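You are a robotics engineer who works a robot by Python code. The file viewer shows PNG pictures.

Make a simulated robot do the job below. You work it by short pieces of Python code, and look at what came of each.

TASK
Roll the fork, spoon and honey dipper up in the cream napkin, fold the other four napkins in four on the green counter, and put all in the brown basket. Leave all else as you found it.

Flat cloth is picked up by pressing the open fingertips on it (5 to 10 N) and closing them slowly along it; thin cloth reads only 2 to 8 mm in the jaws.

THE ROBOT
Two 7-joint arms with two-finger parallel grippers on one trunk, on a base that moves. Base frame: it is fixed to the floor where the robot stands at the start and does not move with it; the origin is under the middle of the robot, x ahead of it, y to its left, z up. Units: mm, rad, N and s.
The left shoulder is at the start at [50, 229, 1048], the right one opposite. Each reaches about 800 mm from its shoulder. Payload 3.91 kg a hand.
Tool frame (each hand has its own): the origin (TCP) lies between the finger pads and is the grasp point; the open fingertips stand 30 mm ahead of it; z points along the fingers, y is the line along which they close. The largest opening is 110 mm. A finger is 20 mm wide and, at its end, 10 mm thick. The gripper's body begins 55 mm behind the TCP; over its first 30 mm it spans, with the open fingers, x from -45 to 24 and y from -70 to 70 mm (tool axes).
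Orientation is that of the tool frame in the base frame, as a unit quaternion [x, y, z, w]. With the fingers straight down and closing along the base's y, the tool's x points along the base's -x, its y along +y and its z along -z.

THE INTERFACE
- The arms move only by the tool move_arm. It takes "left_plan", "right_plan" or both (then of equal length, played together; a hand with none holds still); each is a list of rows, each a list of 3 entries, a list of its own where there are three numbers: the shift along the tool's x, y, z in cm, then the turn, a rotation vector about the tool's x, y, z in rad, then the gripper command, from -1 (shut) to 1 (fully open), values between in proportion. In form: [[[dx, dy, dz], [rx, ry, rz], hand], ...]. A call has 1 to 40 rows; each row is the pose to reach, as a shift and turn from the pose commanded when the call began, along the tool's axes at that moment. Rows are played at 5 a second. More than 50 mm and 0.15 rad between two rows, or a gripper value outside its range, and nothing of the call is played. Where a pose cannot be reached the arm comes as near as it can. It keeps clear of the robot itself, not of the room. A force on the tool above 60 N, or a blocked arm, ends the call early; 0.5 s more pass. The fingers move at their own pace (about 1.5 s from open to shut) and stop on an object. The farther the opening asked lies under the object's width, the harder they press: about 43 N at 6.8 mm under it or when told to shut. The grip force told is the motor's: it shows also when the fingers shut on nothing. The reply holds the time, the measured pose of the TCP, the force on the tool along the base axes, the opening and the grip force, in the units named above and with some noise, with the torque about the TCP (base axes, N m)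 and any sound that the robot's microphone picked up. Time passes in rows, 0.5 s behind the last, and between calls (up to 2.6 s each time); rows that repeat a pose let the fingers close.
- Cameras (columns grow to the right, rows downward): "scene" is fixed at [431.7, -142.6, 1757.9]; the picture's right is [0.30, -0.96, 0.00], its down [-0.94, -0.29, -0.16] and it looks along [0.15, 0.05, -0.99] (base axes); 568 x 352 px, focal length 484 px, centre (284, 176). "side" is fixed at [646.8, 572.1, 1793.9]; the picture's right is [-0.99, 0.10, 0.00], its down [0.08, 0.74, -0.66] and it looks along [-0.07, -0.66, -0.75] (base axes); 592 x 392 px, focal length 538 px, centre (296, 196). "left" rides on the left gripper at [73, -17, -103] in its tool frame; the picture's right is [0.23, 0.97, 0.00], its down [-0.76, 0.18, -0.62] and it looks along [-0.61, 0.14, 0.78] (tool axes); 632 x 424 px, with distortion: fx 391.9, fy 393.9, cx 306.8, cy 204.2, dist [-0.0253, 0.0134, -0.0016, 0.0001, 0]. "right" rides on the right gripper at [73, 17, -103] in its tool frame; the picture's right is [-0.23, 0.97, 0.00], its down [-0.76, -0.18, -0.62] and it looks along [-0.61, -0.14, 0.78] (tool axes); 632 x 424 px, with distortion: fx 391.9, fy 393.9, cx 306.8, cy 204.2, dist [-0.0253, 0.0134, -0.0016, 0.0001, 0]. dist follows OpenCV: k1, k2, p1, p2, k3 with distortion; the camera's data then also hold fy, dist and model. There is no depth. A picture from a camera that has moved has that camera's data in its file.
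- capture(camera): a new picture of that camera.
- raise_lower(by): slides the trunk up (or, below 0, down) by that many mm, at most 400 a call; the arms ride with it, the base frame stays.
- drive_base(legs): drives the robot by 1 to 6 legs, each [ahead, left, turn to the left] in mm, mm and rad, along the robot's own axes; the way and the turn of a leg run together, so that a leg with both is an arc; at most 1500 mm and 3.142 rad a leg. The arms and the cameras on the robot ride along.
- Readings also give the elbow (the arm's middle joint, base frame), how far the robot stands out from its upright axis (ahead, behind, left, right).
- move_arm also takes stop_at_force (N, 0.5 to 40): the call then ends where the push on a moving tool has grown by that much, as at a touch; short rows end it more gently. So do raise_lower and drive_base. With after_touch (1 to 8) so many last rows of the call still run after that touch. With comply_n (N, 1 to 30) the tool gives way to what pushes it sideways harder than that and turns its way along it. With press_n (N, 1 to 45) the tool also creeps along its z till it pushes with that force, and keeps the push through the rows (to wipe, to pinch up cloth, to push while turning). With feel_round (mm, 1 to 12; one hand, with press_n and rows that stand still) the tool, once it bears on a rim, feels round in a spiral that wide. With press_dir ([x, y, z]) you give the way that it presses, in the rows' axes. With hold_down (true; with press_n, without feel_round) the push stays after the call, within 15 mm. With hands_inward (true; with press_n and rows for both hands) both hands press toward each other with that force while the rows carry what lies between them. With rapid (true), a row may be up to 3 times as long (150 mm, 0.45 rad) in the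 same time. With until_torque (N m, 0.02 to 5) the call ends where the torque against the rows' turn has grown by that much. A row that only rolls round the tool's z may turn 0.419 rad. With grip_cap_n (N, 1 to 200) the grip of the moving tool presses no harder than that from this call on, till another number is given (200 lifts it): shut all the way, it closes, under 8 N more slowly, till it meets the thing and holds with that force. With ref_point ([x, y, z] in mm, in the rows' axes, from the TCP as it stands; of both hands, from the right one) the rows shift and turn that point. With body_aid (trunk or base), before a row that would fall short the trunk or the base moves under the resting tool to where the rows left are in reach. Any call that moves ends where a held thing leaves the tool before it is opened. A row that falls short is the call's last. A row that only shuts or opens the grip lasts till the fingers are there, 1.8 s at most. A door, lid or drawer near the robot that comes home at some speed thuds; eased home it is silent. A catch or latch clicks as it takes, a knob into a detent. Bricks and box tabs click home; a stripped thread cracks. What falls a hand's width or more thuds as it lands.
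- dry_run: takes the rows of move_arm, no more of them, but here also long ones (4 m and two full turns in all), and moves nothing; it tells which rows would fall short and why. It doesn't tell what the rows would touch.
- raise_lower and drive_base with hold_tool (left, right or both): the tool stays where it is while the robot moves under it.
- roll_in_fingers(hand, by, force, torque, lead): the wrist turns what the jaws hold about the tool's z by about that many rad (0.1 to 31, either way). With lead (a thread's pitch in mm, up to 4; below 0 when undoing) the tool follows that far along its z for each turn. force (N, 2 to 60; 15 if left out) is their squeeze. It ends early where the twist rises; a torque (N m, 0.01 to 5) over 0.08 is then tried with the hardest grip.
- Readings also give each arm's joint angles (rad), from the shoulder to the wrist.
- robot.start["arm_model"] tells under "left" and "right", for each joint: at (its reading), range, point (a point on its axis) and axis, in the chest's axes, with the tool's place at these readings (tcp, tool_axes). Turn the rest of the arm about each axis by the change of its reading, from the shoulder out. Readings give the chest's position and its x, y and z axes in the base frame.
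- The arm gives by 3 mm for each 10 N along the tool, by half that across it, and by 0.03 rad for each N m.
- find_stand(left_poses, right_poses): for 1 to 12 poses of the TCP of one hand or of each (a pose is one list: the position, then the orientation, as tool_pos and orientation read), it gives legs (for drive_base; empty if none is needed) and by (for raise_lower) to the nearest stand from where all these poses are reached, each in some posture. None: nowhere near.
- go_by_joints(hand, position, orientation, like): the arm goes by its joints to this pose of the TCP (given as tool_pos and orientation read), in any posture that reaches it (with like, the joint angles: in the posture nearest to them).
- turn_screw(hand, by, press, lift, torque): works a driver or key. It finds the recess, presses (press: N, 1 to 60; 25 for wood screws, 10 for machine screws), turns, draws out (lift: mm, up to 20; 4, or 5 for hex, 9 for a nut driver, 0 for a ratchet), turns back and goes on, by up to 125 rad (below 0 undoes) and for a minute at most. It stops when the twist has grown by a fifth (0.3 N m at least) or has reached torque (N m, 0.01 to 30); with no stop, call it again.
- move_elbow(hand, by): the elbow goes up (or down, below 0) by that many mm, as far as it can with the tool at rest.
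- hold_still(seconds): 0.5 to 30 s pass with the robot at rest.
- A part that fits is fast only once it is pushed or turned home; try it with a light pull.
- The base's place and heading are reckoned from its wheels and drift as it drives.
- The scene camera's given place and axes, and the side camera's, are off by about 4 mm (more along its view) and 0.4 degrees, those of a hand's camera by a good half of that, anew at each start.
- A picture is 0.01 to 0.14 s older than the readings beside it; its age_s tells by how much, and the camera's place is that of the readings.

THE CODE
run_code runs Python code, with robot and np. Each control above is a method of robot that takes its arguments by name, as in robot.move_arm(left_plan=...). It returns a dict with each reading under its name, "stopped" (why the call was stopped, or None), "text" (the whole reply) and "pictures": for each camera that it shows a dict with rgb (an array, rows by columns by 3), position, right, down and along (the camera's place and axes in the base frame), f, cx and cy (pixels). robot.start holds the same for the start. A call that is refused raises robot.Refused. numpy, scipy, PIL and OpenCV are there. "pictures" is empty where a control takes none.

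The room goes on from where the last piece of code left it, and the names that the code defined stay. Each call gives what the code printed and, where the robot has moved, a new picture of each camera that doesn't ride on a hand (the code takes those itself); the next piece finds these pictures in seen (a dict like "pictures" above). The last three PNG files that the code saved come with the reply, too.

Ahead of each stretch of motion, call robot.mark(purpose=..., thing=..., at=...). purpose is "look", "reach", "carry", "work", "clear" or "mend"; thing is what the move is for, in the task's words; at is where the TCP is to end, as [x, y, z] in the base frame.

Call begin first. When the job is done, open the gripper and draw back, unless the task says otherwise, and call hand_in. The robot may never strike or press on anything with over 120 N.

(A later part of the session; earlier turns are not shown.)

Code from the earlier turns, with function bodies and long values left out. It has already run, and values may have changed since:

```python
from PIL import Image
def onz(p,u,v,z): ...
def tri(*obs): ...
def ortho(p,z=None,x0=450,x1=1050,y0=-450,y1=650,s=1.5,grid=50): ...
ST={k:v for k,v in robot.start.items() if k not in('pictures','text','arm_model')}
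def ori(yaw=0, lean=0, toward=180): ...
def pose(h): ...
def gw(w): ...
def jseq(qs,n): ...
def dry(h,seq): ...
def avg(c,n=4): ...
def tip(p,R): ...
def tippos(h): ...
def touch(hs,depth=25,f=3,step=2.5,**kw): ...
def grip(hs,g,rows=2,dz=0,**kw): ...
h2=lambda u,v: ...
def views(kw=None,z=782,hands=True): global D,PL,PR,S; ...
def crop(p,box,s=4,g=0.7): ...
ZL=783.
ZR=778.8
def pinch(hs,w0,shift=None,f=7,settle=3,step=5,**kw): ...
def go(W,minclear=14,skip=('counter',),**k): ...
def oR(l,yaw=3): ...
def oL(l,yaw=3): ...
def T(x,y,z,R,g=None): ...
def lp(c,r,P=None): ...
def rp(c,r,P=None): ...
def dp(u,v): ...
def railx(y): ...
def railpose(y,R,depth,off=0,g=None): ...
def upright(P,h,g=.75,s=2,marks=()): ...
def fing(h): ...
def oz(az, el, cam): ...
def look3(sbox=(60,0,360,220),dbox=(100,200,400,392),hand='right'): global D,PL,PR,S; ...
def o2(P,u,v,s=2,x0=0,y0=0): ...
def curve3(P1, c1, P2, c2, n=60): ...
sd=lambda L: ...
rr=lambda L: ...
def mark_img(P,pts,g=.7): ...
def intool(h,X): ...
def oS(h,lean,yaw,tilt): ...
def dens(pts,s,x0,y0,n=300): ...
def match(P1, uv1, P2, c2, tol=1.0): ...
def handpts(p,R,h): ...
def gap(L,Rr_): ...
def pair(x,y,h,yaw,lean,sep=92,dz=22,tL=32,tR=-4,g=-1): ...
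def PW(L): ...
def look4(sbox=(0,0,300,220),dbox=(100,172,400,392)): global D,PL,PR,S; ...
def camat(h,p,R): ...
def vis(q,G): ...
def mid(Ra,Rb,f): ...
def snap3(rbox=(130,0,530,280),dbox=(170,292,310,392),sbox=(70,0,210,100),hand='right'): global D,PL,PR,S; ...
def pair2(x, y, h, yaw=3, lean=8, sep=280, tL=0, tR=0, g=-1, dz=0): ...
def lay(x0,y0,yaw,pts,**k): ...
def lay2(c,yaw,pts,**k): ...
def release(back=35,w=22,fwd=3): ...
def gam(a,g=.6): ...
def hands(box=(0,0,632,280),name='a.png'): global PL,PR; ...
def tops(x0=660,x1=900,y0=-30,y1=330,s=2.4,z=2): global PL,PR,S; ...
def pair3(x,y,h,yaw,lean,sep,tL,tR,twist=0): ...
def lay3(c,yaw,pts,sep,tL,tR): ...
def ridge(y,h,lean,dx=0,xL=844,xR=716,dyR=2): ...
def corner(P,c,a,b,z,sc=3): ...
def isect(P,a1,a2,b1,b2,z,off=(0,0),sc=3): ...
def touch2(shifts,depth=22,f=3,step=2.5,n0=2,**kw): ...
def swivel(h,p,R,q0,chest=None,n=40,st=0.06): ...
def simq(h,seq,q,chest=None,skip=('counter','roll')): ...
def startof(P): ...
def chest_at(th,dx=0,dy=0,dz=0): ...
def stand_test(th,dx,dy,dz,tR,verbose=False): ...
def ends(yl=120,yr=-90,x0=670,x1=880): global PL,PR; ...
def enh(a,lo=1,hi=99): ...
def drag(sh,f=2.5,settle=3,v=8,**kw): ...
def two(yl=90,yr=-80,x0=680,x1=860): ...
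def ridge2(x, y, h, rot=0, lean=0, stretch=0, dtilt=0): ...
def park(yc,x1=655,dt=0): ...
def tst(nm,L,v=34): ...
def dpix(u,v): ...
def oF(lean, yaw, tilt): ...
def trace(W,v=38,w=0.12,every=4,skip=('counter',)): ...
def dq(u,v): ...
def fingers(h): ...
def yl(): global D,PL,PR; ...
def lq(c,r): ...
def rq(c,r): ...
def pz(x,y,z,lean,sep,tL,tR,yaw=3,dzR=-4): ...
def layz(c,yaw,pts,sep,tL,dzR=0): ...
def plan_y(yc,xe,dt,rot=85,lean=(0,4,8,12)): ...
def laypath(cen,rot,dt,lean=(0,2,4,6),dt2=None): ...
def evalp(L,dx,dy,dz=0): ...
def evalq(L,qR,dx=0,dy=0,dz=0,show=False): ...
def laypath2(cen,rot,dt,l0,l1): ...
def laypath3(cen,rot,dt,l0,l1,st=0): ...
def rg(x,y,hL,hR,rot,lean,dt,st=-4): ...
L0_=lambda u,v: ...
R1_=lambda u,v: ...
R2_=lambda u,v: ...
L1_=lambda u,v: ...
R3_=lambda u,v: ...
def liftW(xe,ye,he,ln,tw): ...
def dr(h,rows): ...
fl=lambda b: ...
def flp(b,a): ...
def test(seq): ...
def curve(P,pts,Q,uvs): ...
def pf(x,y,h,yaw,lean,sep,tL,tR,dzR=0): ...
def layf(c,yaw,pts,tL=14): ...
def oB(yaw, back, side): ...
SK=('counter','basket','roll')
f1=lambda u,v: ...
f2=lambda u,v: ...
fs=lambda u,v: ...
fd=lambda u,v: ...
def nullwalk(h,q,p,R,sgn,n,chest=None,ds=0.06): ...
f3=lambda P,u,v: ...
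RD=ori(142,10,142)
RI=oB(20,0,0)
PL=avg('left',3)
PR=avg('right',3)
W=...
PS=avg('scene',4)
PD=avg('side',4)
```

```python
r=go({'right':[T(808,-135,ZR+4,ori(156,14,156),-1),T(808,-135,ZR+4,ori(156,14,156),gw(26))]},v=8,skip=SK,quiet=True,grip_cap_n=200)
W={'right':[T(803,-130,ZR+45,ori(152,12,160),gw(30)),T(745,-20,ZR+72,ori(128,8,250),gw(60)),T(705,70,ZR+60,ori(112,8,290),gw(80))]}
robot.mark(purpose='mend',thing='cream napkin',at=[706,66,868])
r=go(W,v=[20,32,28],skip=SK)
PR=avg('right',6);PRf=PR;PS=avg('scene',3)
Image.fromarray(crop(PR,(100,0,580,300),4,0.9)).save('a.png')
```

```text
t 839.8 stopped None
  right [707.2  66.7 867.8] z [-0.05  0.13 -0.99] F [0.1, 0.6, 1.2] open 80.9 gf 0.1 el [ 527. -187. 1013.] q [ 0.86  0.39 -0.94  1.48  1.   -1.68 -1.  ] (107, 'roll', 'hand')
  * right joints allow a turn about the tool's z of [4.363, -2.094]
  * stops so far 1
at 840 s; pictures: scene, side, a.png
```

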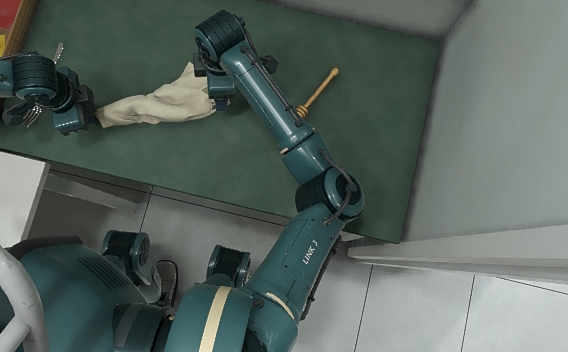

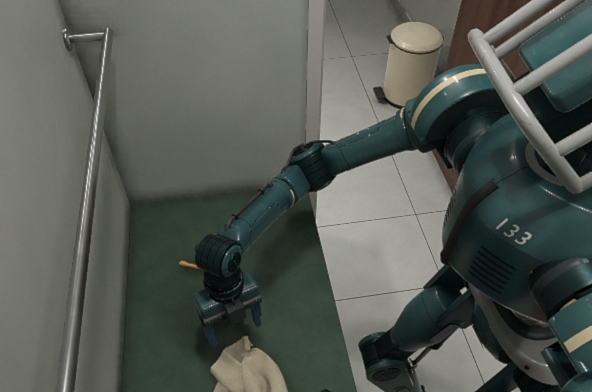

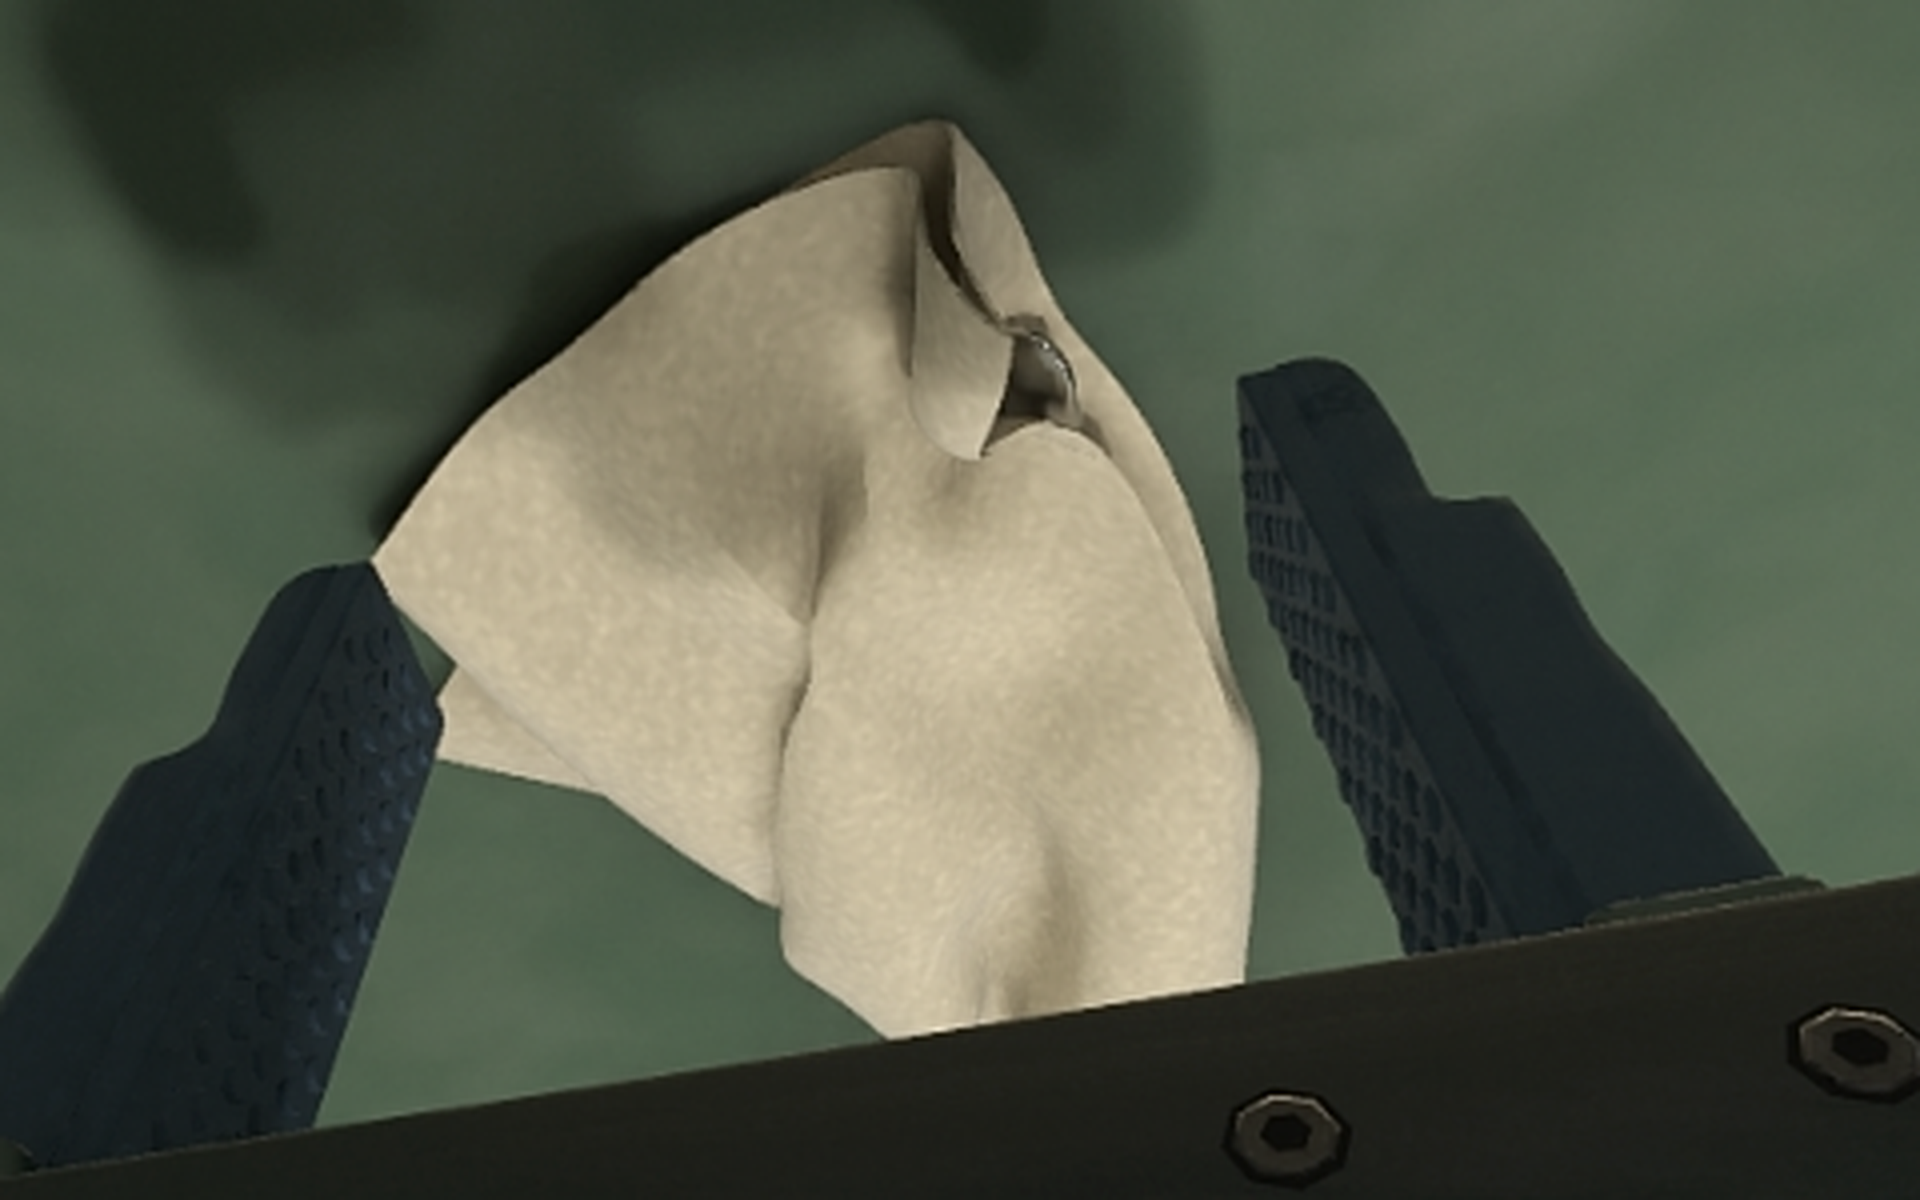

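```python
f4=lambda P,u,v:(P,100+u/4-.5,v/4-.5)
PD=avg('side',6)
print('tip',tri(f4(PRf,940,122),(PD,130+700/6-.5+.8,222+685/6-.5+3.5)))
print('handle',tri(f4(PRf,1040,350),(PD,130+735/6-.5+.8,222+750/6-.5+3.5)))
for n,(u,v) in dict(tip=(940,122),tip2=(905,170),handle=(1040,350),curl=(980,458),G=(375,560),I1=(425,755)).items():
    print(n,[onz(*f4(PRf,u,v),ZR+z).round(1).tolist() for z in (3,12,25)])
Image.fromarray(gam(ortho(PRf,ZR+12,630,790,30,190,6,10),0.9)).save('a.png')
```

```text
tip (array([693.6,  52.3, 772.6]), [0.0, 0.0])
handle (array([679.2,  78. , 776.9]), [3.7, 3.7])
tip [[695.1, 48.7, 781.8], [696.5, 45.2, 790.8], [698.6, 40.2, 803.8]]
tip2 [[697.9, 54.6, 781.8], [699.2, 50.8, 790.8], [701.1, 45.3, 803.8]]
handle [[676.8, 74.6, 781.8], [679.2, 69.8, 790.8], [682.6, 62.8, 803.8]]
curl [[680.8, 91.0, 781.8], [683.0, 85.4, 790.8], [686.1, 77.2, 803.8]]
G [[760.4, 118.4, 781.8], [758.5, 111.4, 790.8], [755.8, 101.2, 803.8]]
I1 [[754.6, 155.1, 781.8], [753.0, 146.2, 790.8], [750.7, 133.4, 803.8]]
at 840 s; pictures: a.png
```

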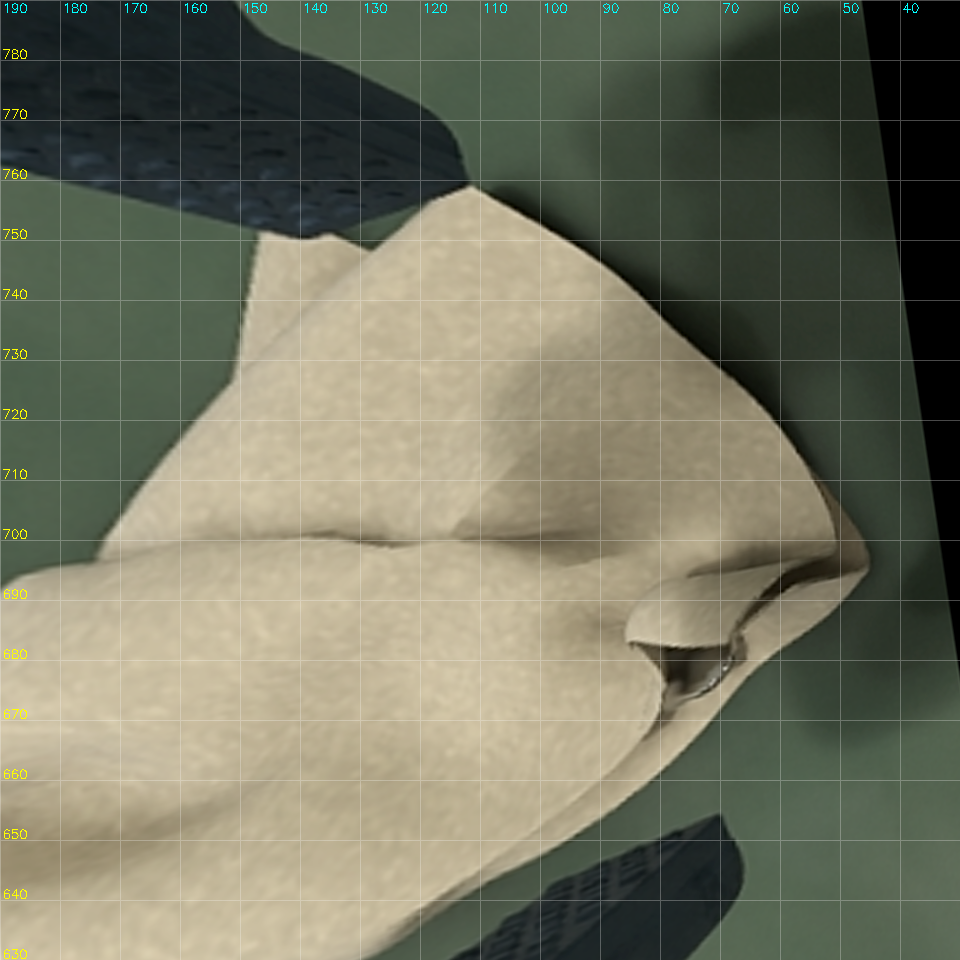

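```python
RF=ori(102,0,0)
r=go({'right':[T(700,51,ZR+30,RF,gw(42)),T(700,49,ZR+16,RF,gw(38))]},v=[20,12],skip=SK,quiet=True)
r=touch2({'right':[0,0]},depth=21,step=3)
r=pinch(['right'],38,f=4,settle=1,step=6)
PR=avg('right',3)
Image.fromarray(crop(PR,(100,0,580,300),3,0.9)).save('a.png')
```

```text
t 843.1 stopped stopped in row 7 (right hand): the force on the tool changed by as much as was asked; the commanded pose now lies on the row's line, as far along as the tool got
  right [699.9  49.2 807.1] z [-0.  0. -1.] F [0.0, 0.4, 1.5] open 39.7 gf 0.2 el [ 512. -186.  995.] q [ 0.78  0.38 -1.02  1.43  0.83 -1.62 -0.84] (50, 'roll', 'hand')
  * right joints allow a turn about the tool's z of [4.189, -2.269]
  * stops so far 1
  * stopped in row 7 (right hand) the force on the tool changed by as much as was asked; the commanded pose now lies on the row's line, as far along as the tool got
  tips [array([699.9,  49.2, 777.1])]
t 850.5 stopped None
  right [699.5  48.7 806.9] z [-0.01  0.   -1.  ] F [-2.0, 1.4, 4.0] open 1.9 gf 5.2 el [ 512. -186.  995.] q [ 0.78  0.38 -1.01  1.43  0.84 -1.62 -0.84] (50, 'roll', 'hand')
  * left_mean force [0.14, -0.43, 0.22]
  * right_mean force [-1.78, 1.15, 3.84]
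  * right joints allow a turn about the tool's z of [4.189, -2.269]
  * stops so far 1
  tips [array([699.3,  48.8, 776.9])]
at 851 s; pictures: scene, side, a.png
```

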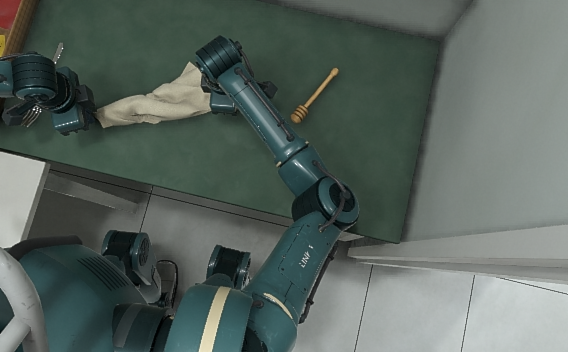

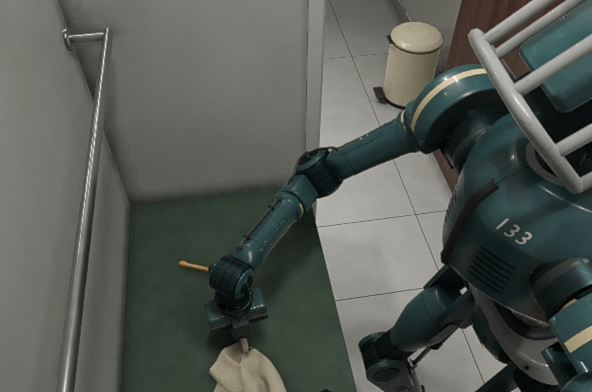

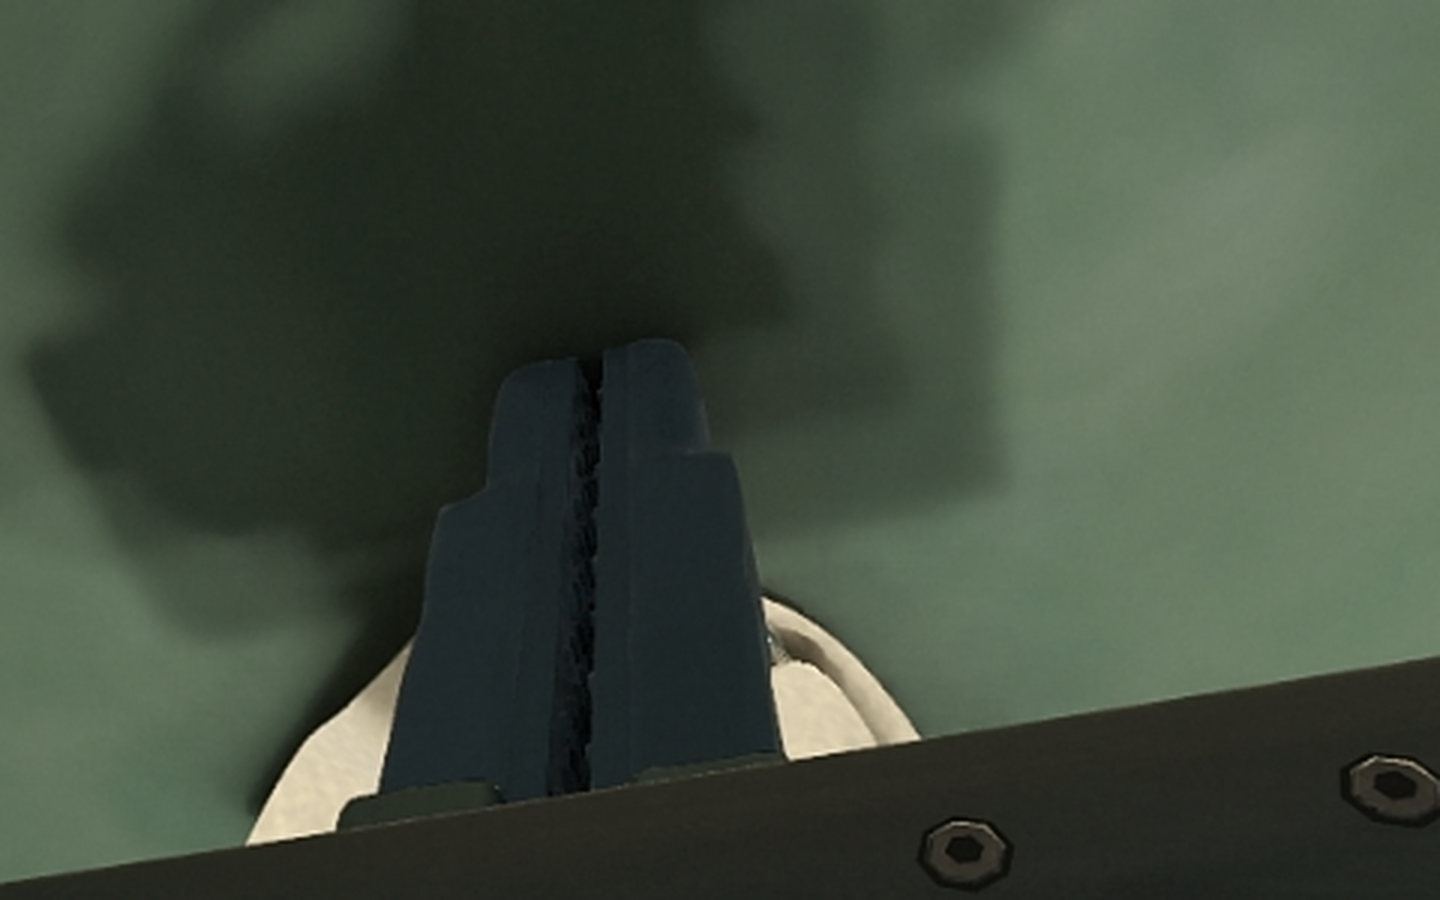

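```python
W={'right':[T(701,44,ZR+14,ori(106,0,0),-1),T(716,10,ZR+40,ori(112,4,290),-1),T(735,-33,ZR+50,ori(114,6,290),-1)]}
robot.mark(purpose='mend',thing='cream napkin',at=[736,-36,858])
r=go(W,v=9,skip=SK,stop_at_force=6)
print(ST['left_force'],ST['left_opening'],np.linalg.norm(tippos('left')-tippos('right')))
PS=avg('scene',4);PD=avg('side',4);PL=avg('left',3);PR=avg('right',3)
Image.fromarray(np.hstack([crop(PL,(0,0,632,424),1,0.9),crop(PR,(0,0,632,424),1,0.9)])).save('a.png')
Image.fromarray(crop(PS,(70,10,300,160),7,0.9)).save('b.png')
Image.fromarray(crop(PD,(130,242,350,392),6,0.8)).save('c.png')
```

```text
t 854.0 stopped stopped in row 9 (right hand): the force on the tool changed by as much as was asked; the commanded pose now lies on the row's line, as far along as the tool got
  right [715.   11.3 847. ] z [-0.02  0.07 -1.  ] F [-1.0, 2.8, 0.8] open 1.9 gf 6.6 el [ 515. -221. 1014.] q [ 0.82  0.5  -0.95  1.49  0.97 -1.65 -1.08] (79, 'part', 'upper')
  * right joints allow a turn about the tool's z of [4.887, -1.92]
  * stops so far 1
  * stopped in row 9 (right hand) the force on the tool changed by as much as was asked; the commanded pose now lies on the row's line, as far along as the tool got
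[1.2, -2.4, 0.2] 1.6 323.8178314457482
at 854 s; pictures: scene, side, a.png, b.png, c.png
```

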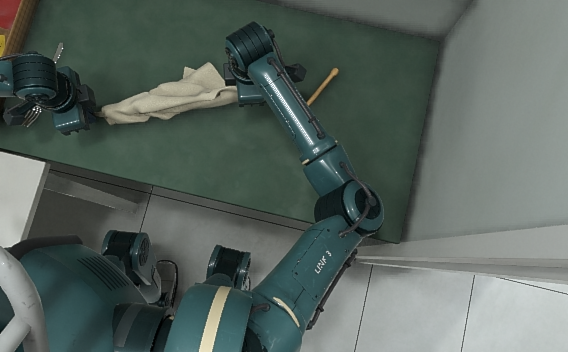

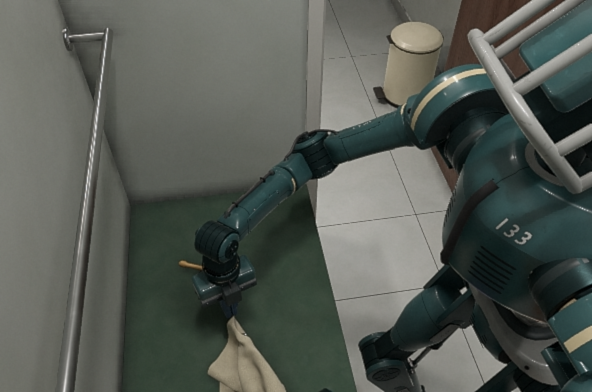

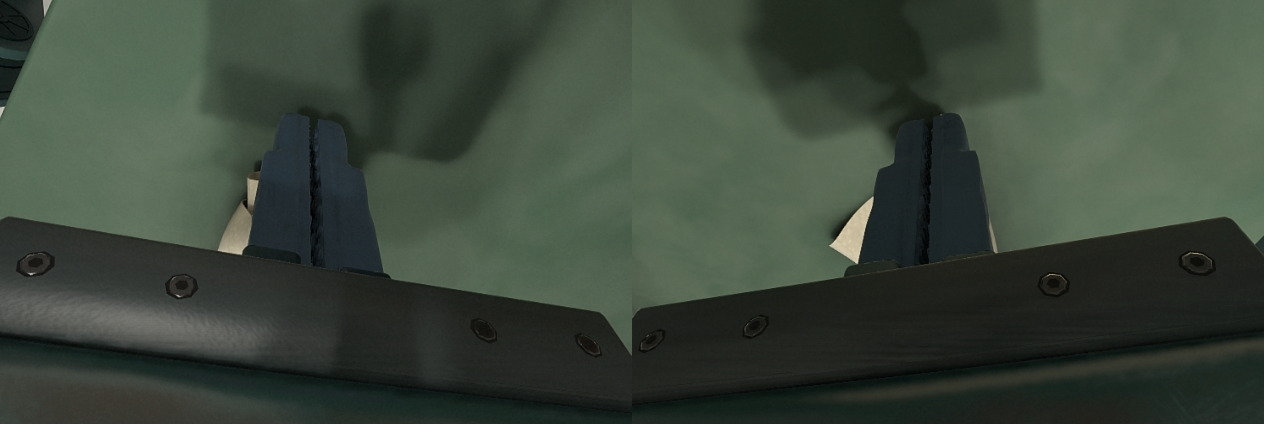

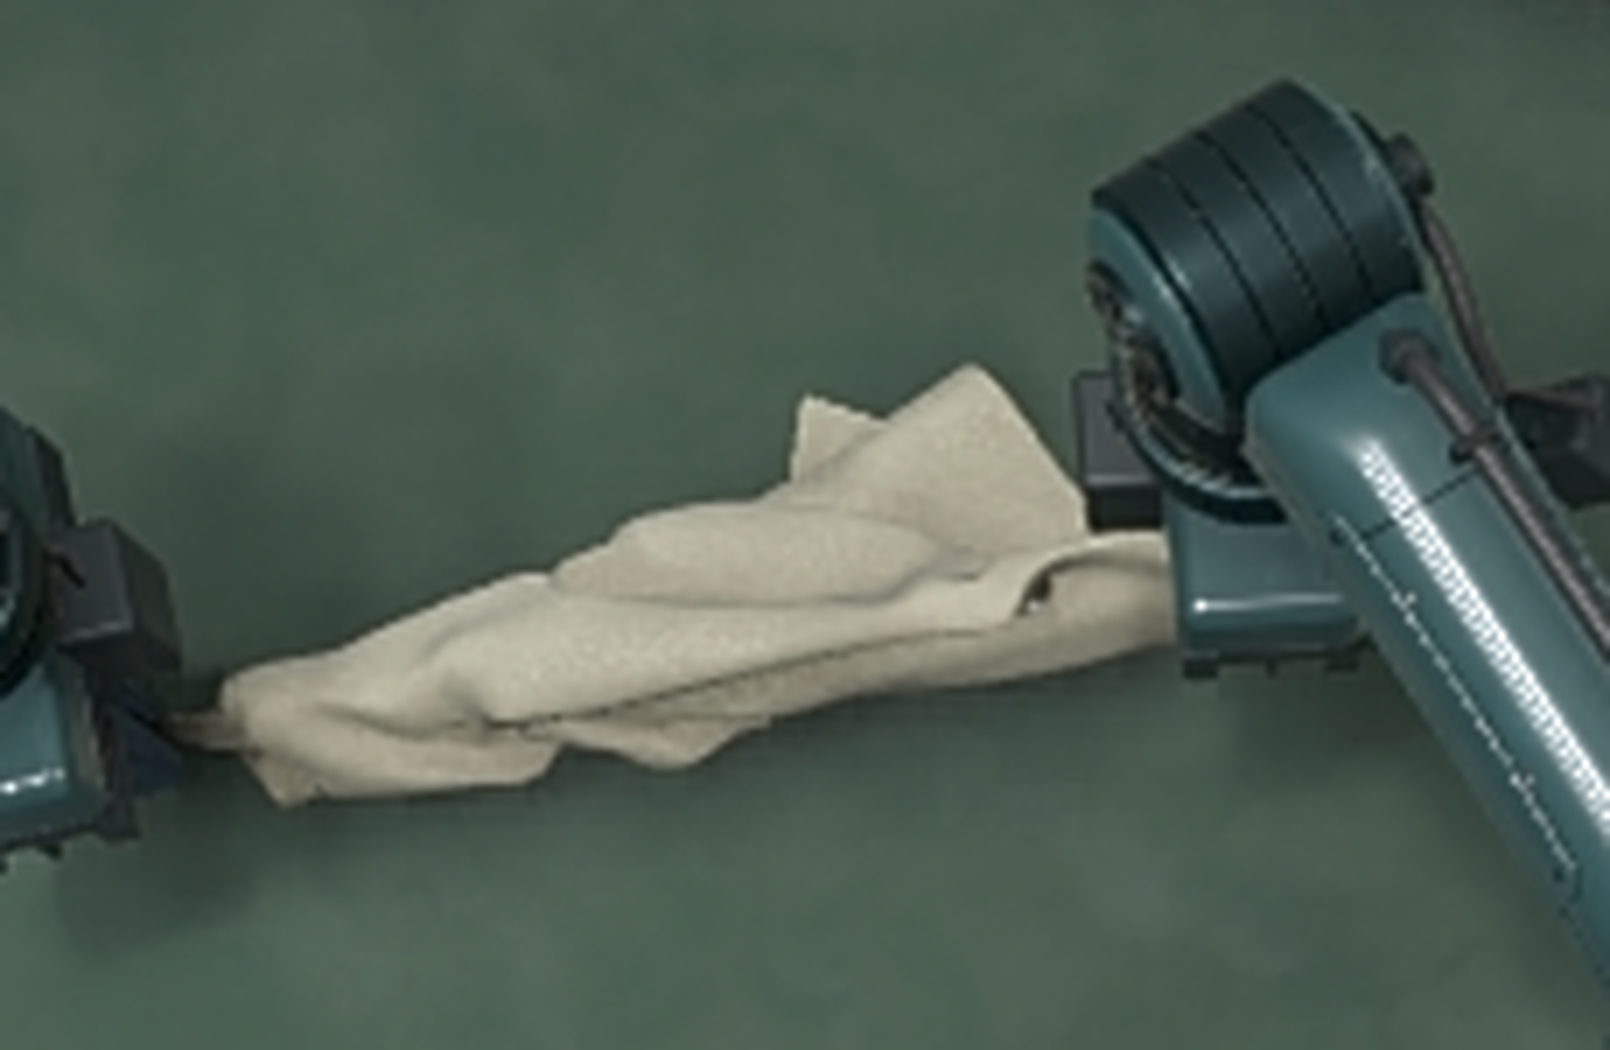

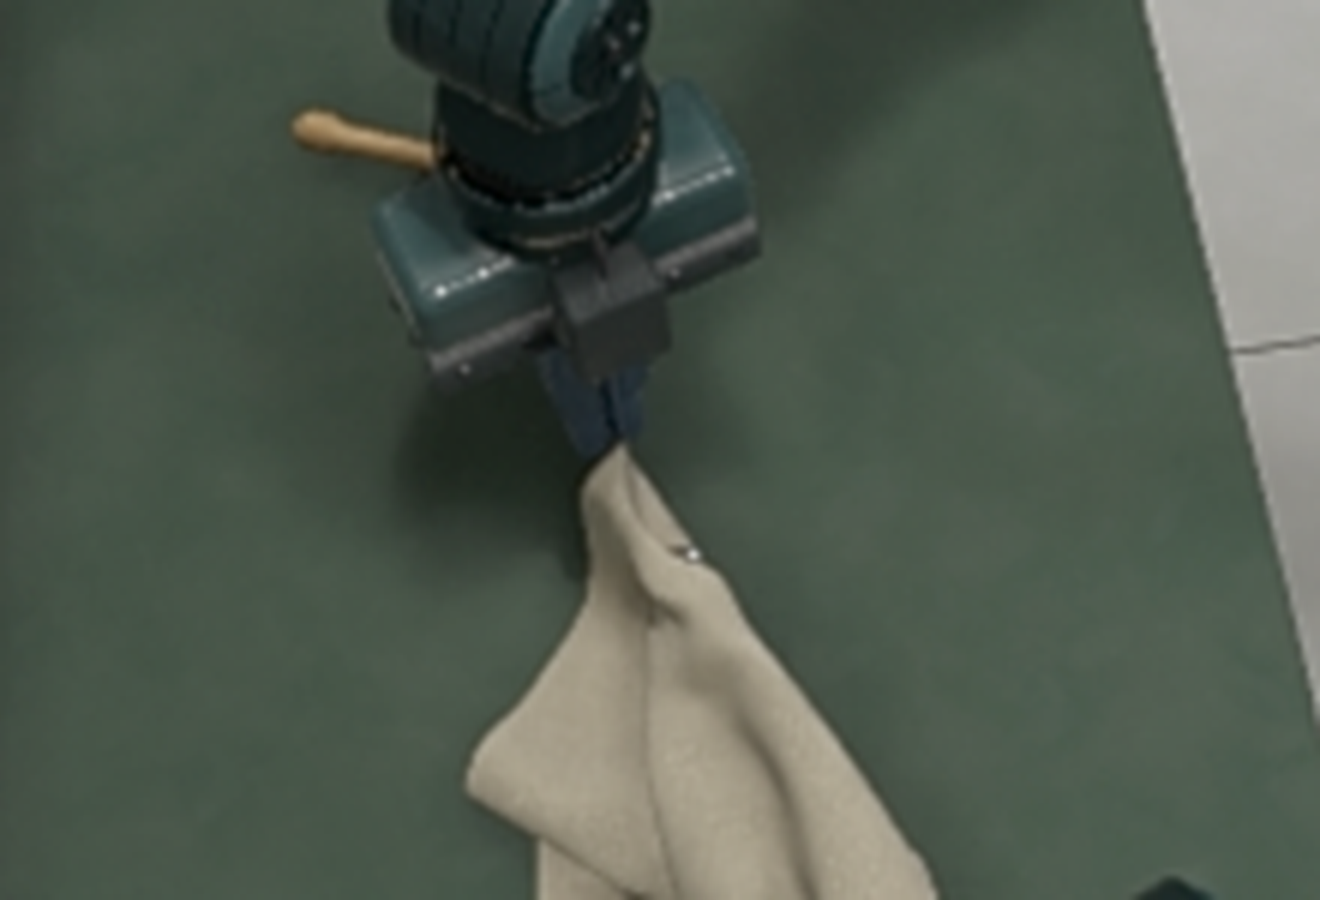

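```python
p0=tippos('right');u=p0-tippos('left');u[2]=0;u/=np.linalg.norm(u);Rn=pose('right')[1]
r=go({'right':[T(*(p0+u*50),Rn,-1)]},v=4,ease=False,skip=SK,stop_at_force=8,grip_cap_n=200)
print(ST['left_force'],ST['left_opening'],np.linalg.norm(tippos('left')-tippos('right')))
PS=avg('scene',4);PD=avg('side',4)
Image.fromarray(crop(PS,(70,10,300,160),7,0.9)).save('b.png')
Image.fromarray(crop(PD,(130,242,350,392),6,0.8)).save('c.png')
```

```text
t 855.5 stopped stopped in row 4 (right hand): the held thing left the tool; the commanded pose is now the measured one
  right [721.   -2.6 846.5] z [-0.02  0.07 -1.  ] F [0.0, 0.8, 1.2] open 0.3 gf 0.1 el [ 514. -227. 1017.] q [ 0.82  0.52 -0.94  1.48  0.98 -1.64 -1.11] (72, 'frame', 'upper')
  * right joints allow a turn about the tool's z of [5.061, -1.92]
  * stops so far 1
  * stopped in row 4 (right hand) the held thing left the tool; the commanded pose is now the measured one
[-0.1, -0.1, 0.4] 1.6 340.59802403238996
at 856 s; pictures: scene, side, b.png, c.png
```

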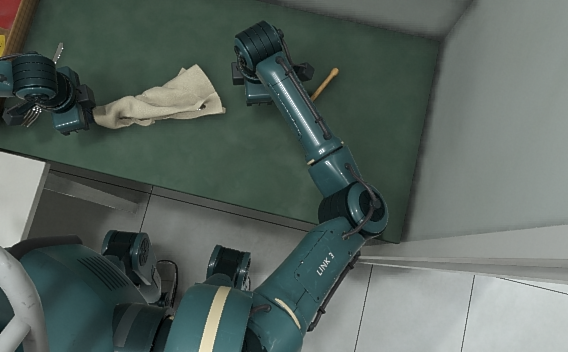

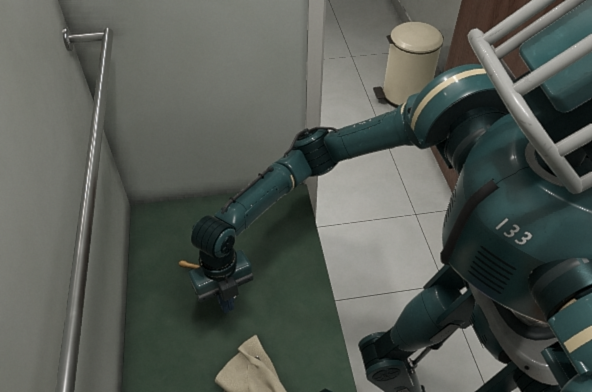

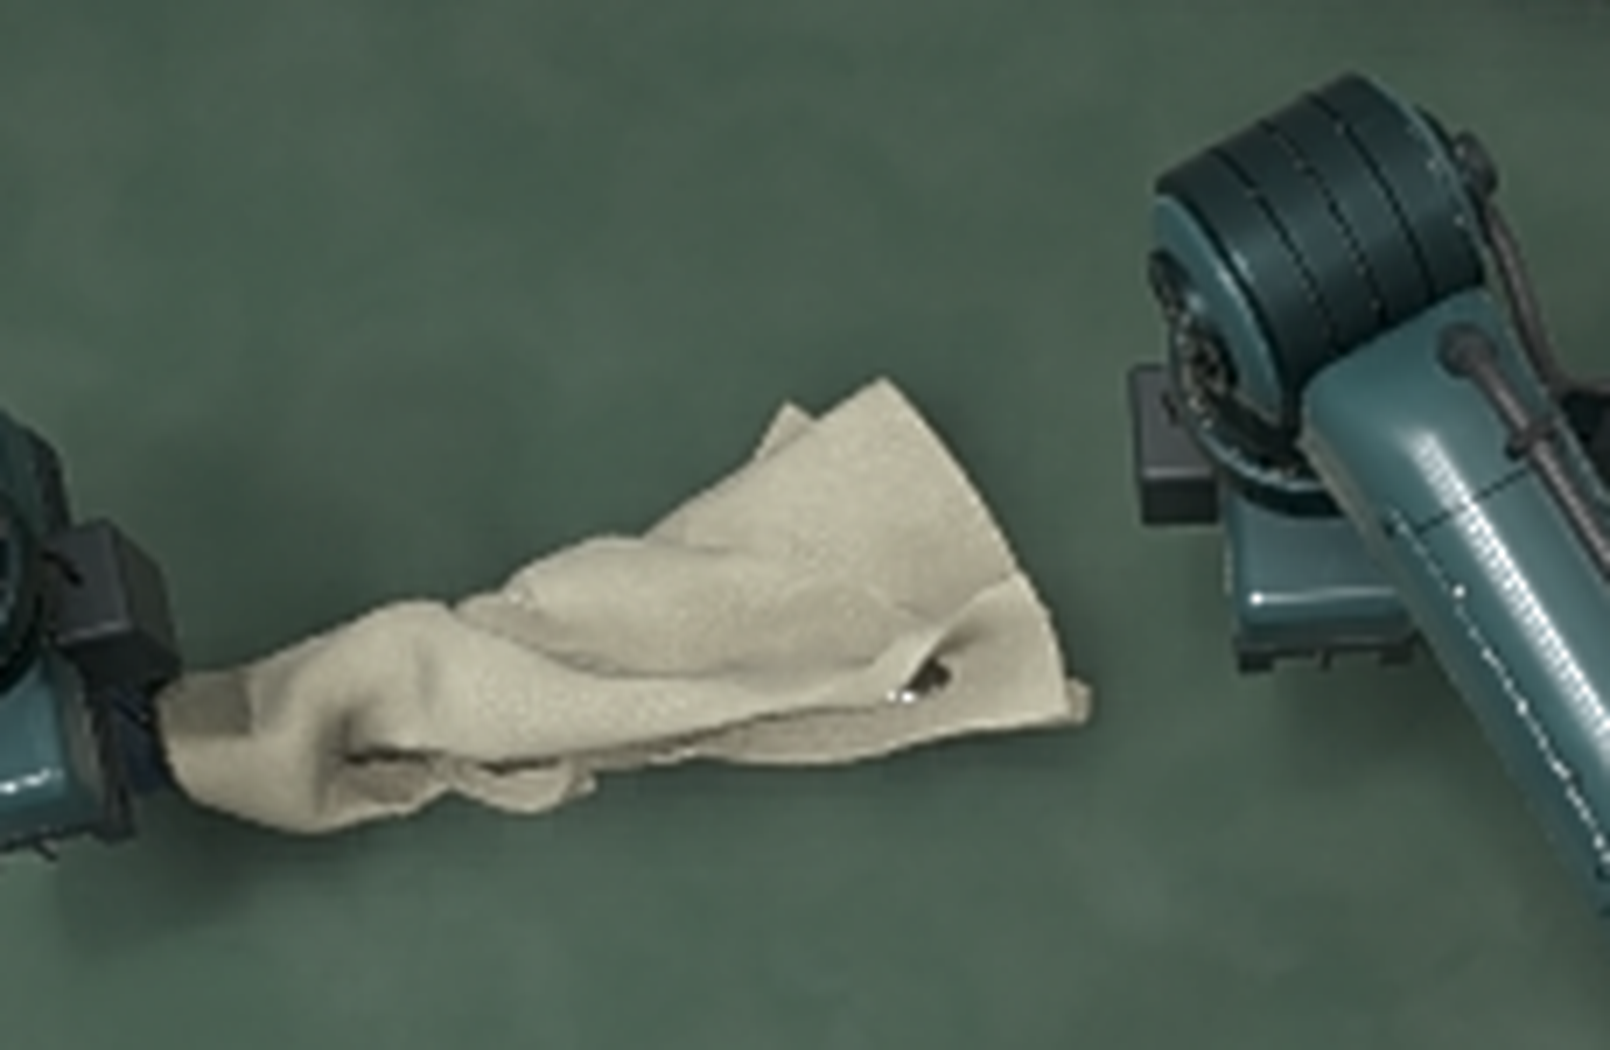

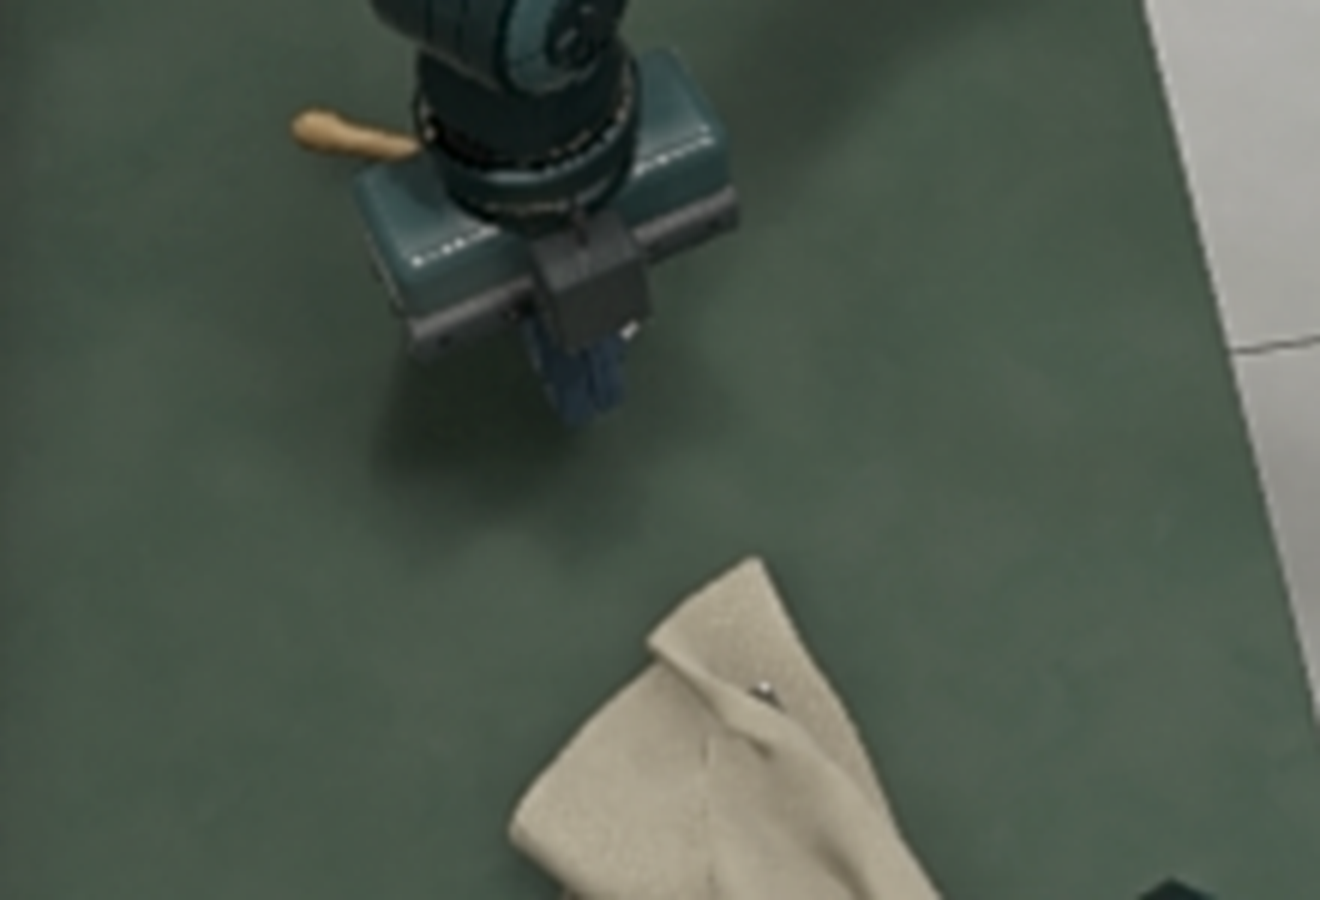

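```python
import inspect, linecache
PS=avg('scene',6);PD=avg('side',6);PL=avg('left',3);PR=avg('right',3)
Image.fromarray(np.vstack([gam(PL['rgb'],.8),gam(PR['rgb'],.8)])).save('a.png')
Image.fromarray(gam(ortho(PS,790,450,950,-250,520,s=1.6),.8)).save('b.png')
Image.fromarray(crop(PD,(150,60,450,392),3,.8)).save('c.png')
for h in('left','right'):print(h,tippos(h).round(1),pose(h)[1].round(2).tolist(),np.round(ST[h+'_joint angles'],2))
```

```text
left [582.7 310.9 807.9] [[-0.53, 0.85, 0.0], [0.85, 0.53, -0.01], [-0.01, -0.0, -1.0]] [ 1.3   0.72 -1.79  1.88  1.24 -1.25  0.09]
right [720.3  -0.6 816.6] [[0.37, -0.93, -0.02], [-0.92, -0.37, 0.07], [-0.07, -0.0, -1.0]] [ 0.82  0.52 -0.94  1.48  0.98 -1.64 -1.11]
at 856 s; pictures: a.png, b.png, c.png
```

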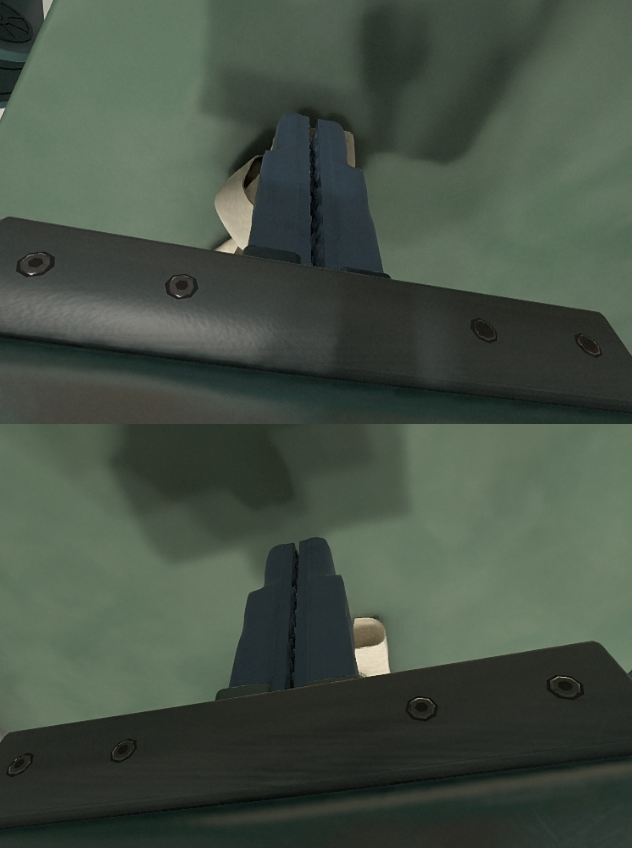

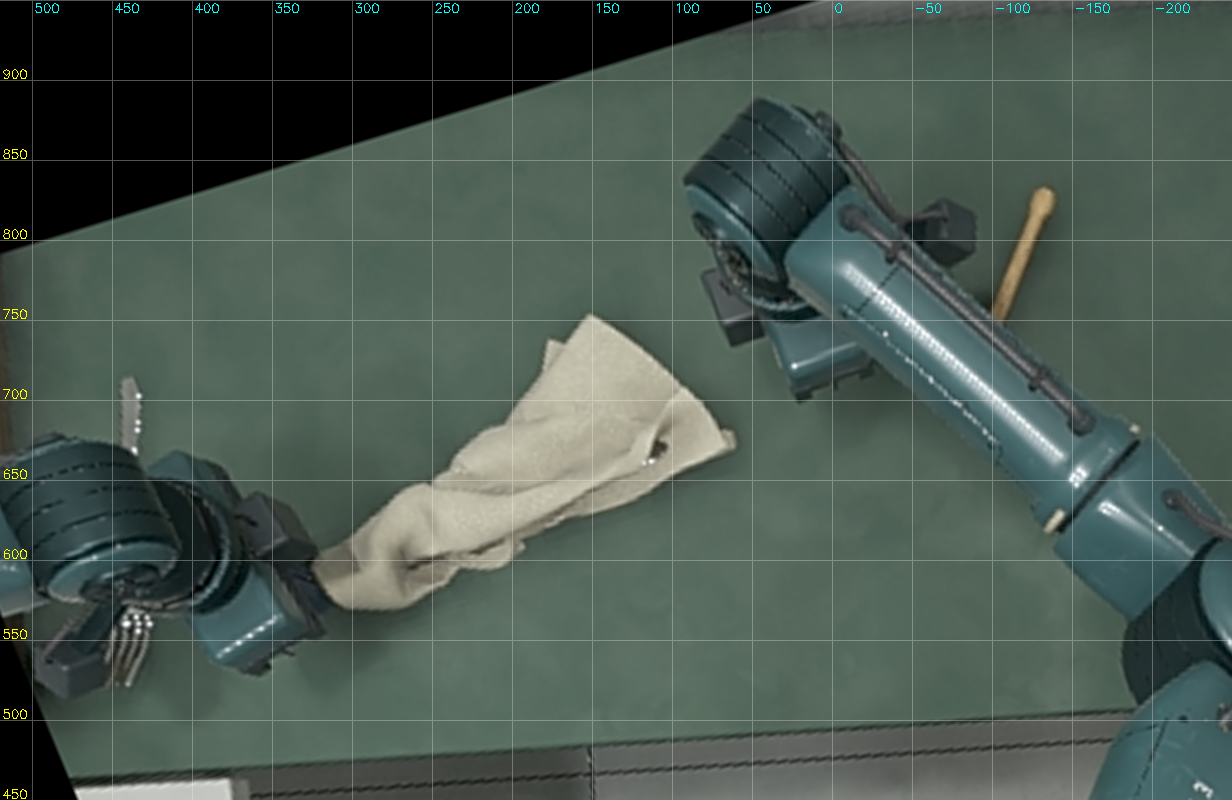

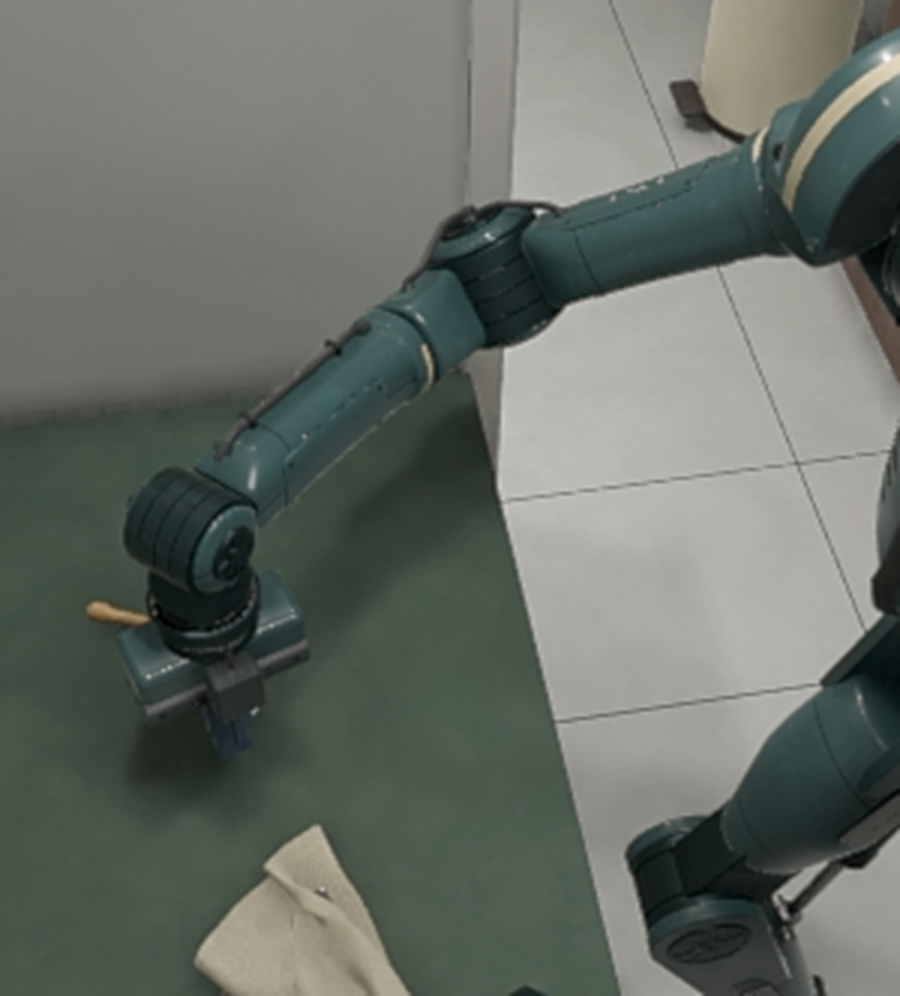

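```python
R=ori(112)
W={'right':[T(700,55,ZR+105,R,gw(70))]}
trace(W,skip=SK)
robot.mark(purpose='mend',thing='cream napkin',at=W['right'][-1][0].tolist())
r=go(W,skip=SK)
PR=avg('right',3)
Image.fromarray(crop(PR,(100,0,560,300),3,.9)).save('a.png')
```

```text
right 3 0 [ 0.92  0.41 -0.97  1.58  0.97 -1.83 -0.93] [ 537. -194. 1030.] (105, 'frame', 'upper')
    right 4 0 [ 0.94  0.4  -0.97  1.59  0.97 -1.85 -0.91] [ 540. -189. 1032.] (109, 'part', 'upper')
  worst (76, 'frame', 'upper', 0)
every row is in reach
t 857.0 stopped None
  right [700.3  55.2 913.5] z [ 0.  0. -1.] F [0.3, 0.6, 1.0] open 69.8 gf 0.0 el [ 544. -194. 1042.] q [ 0.97  0.42 -1.03  1.59  1.01 -1.81 -0.88] (103, 'part', 'upper')
  * right joints allow a turn about the tool's z of [4.014, -2.269]
  * stops so far 1
at 857 s; pictures: scene, side, a.png
```

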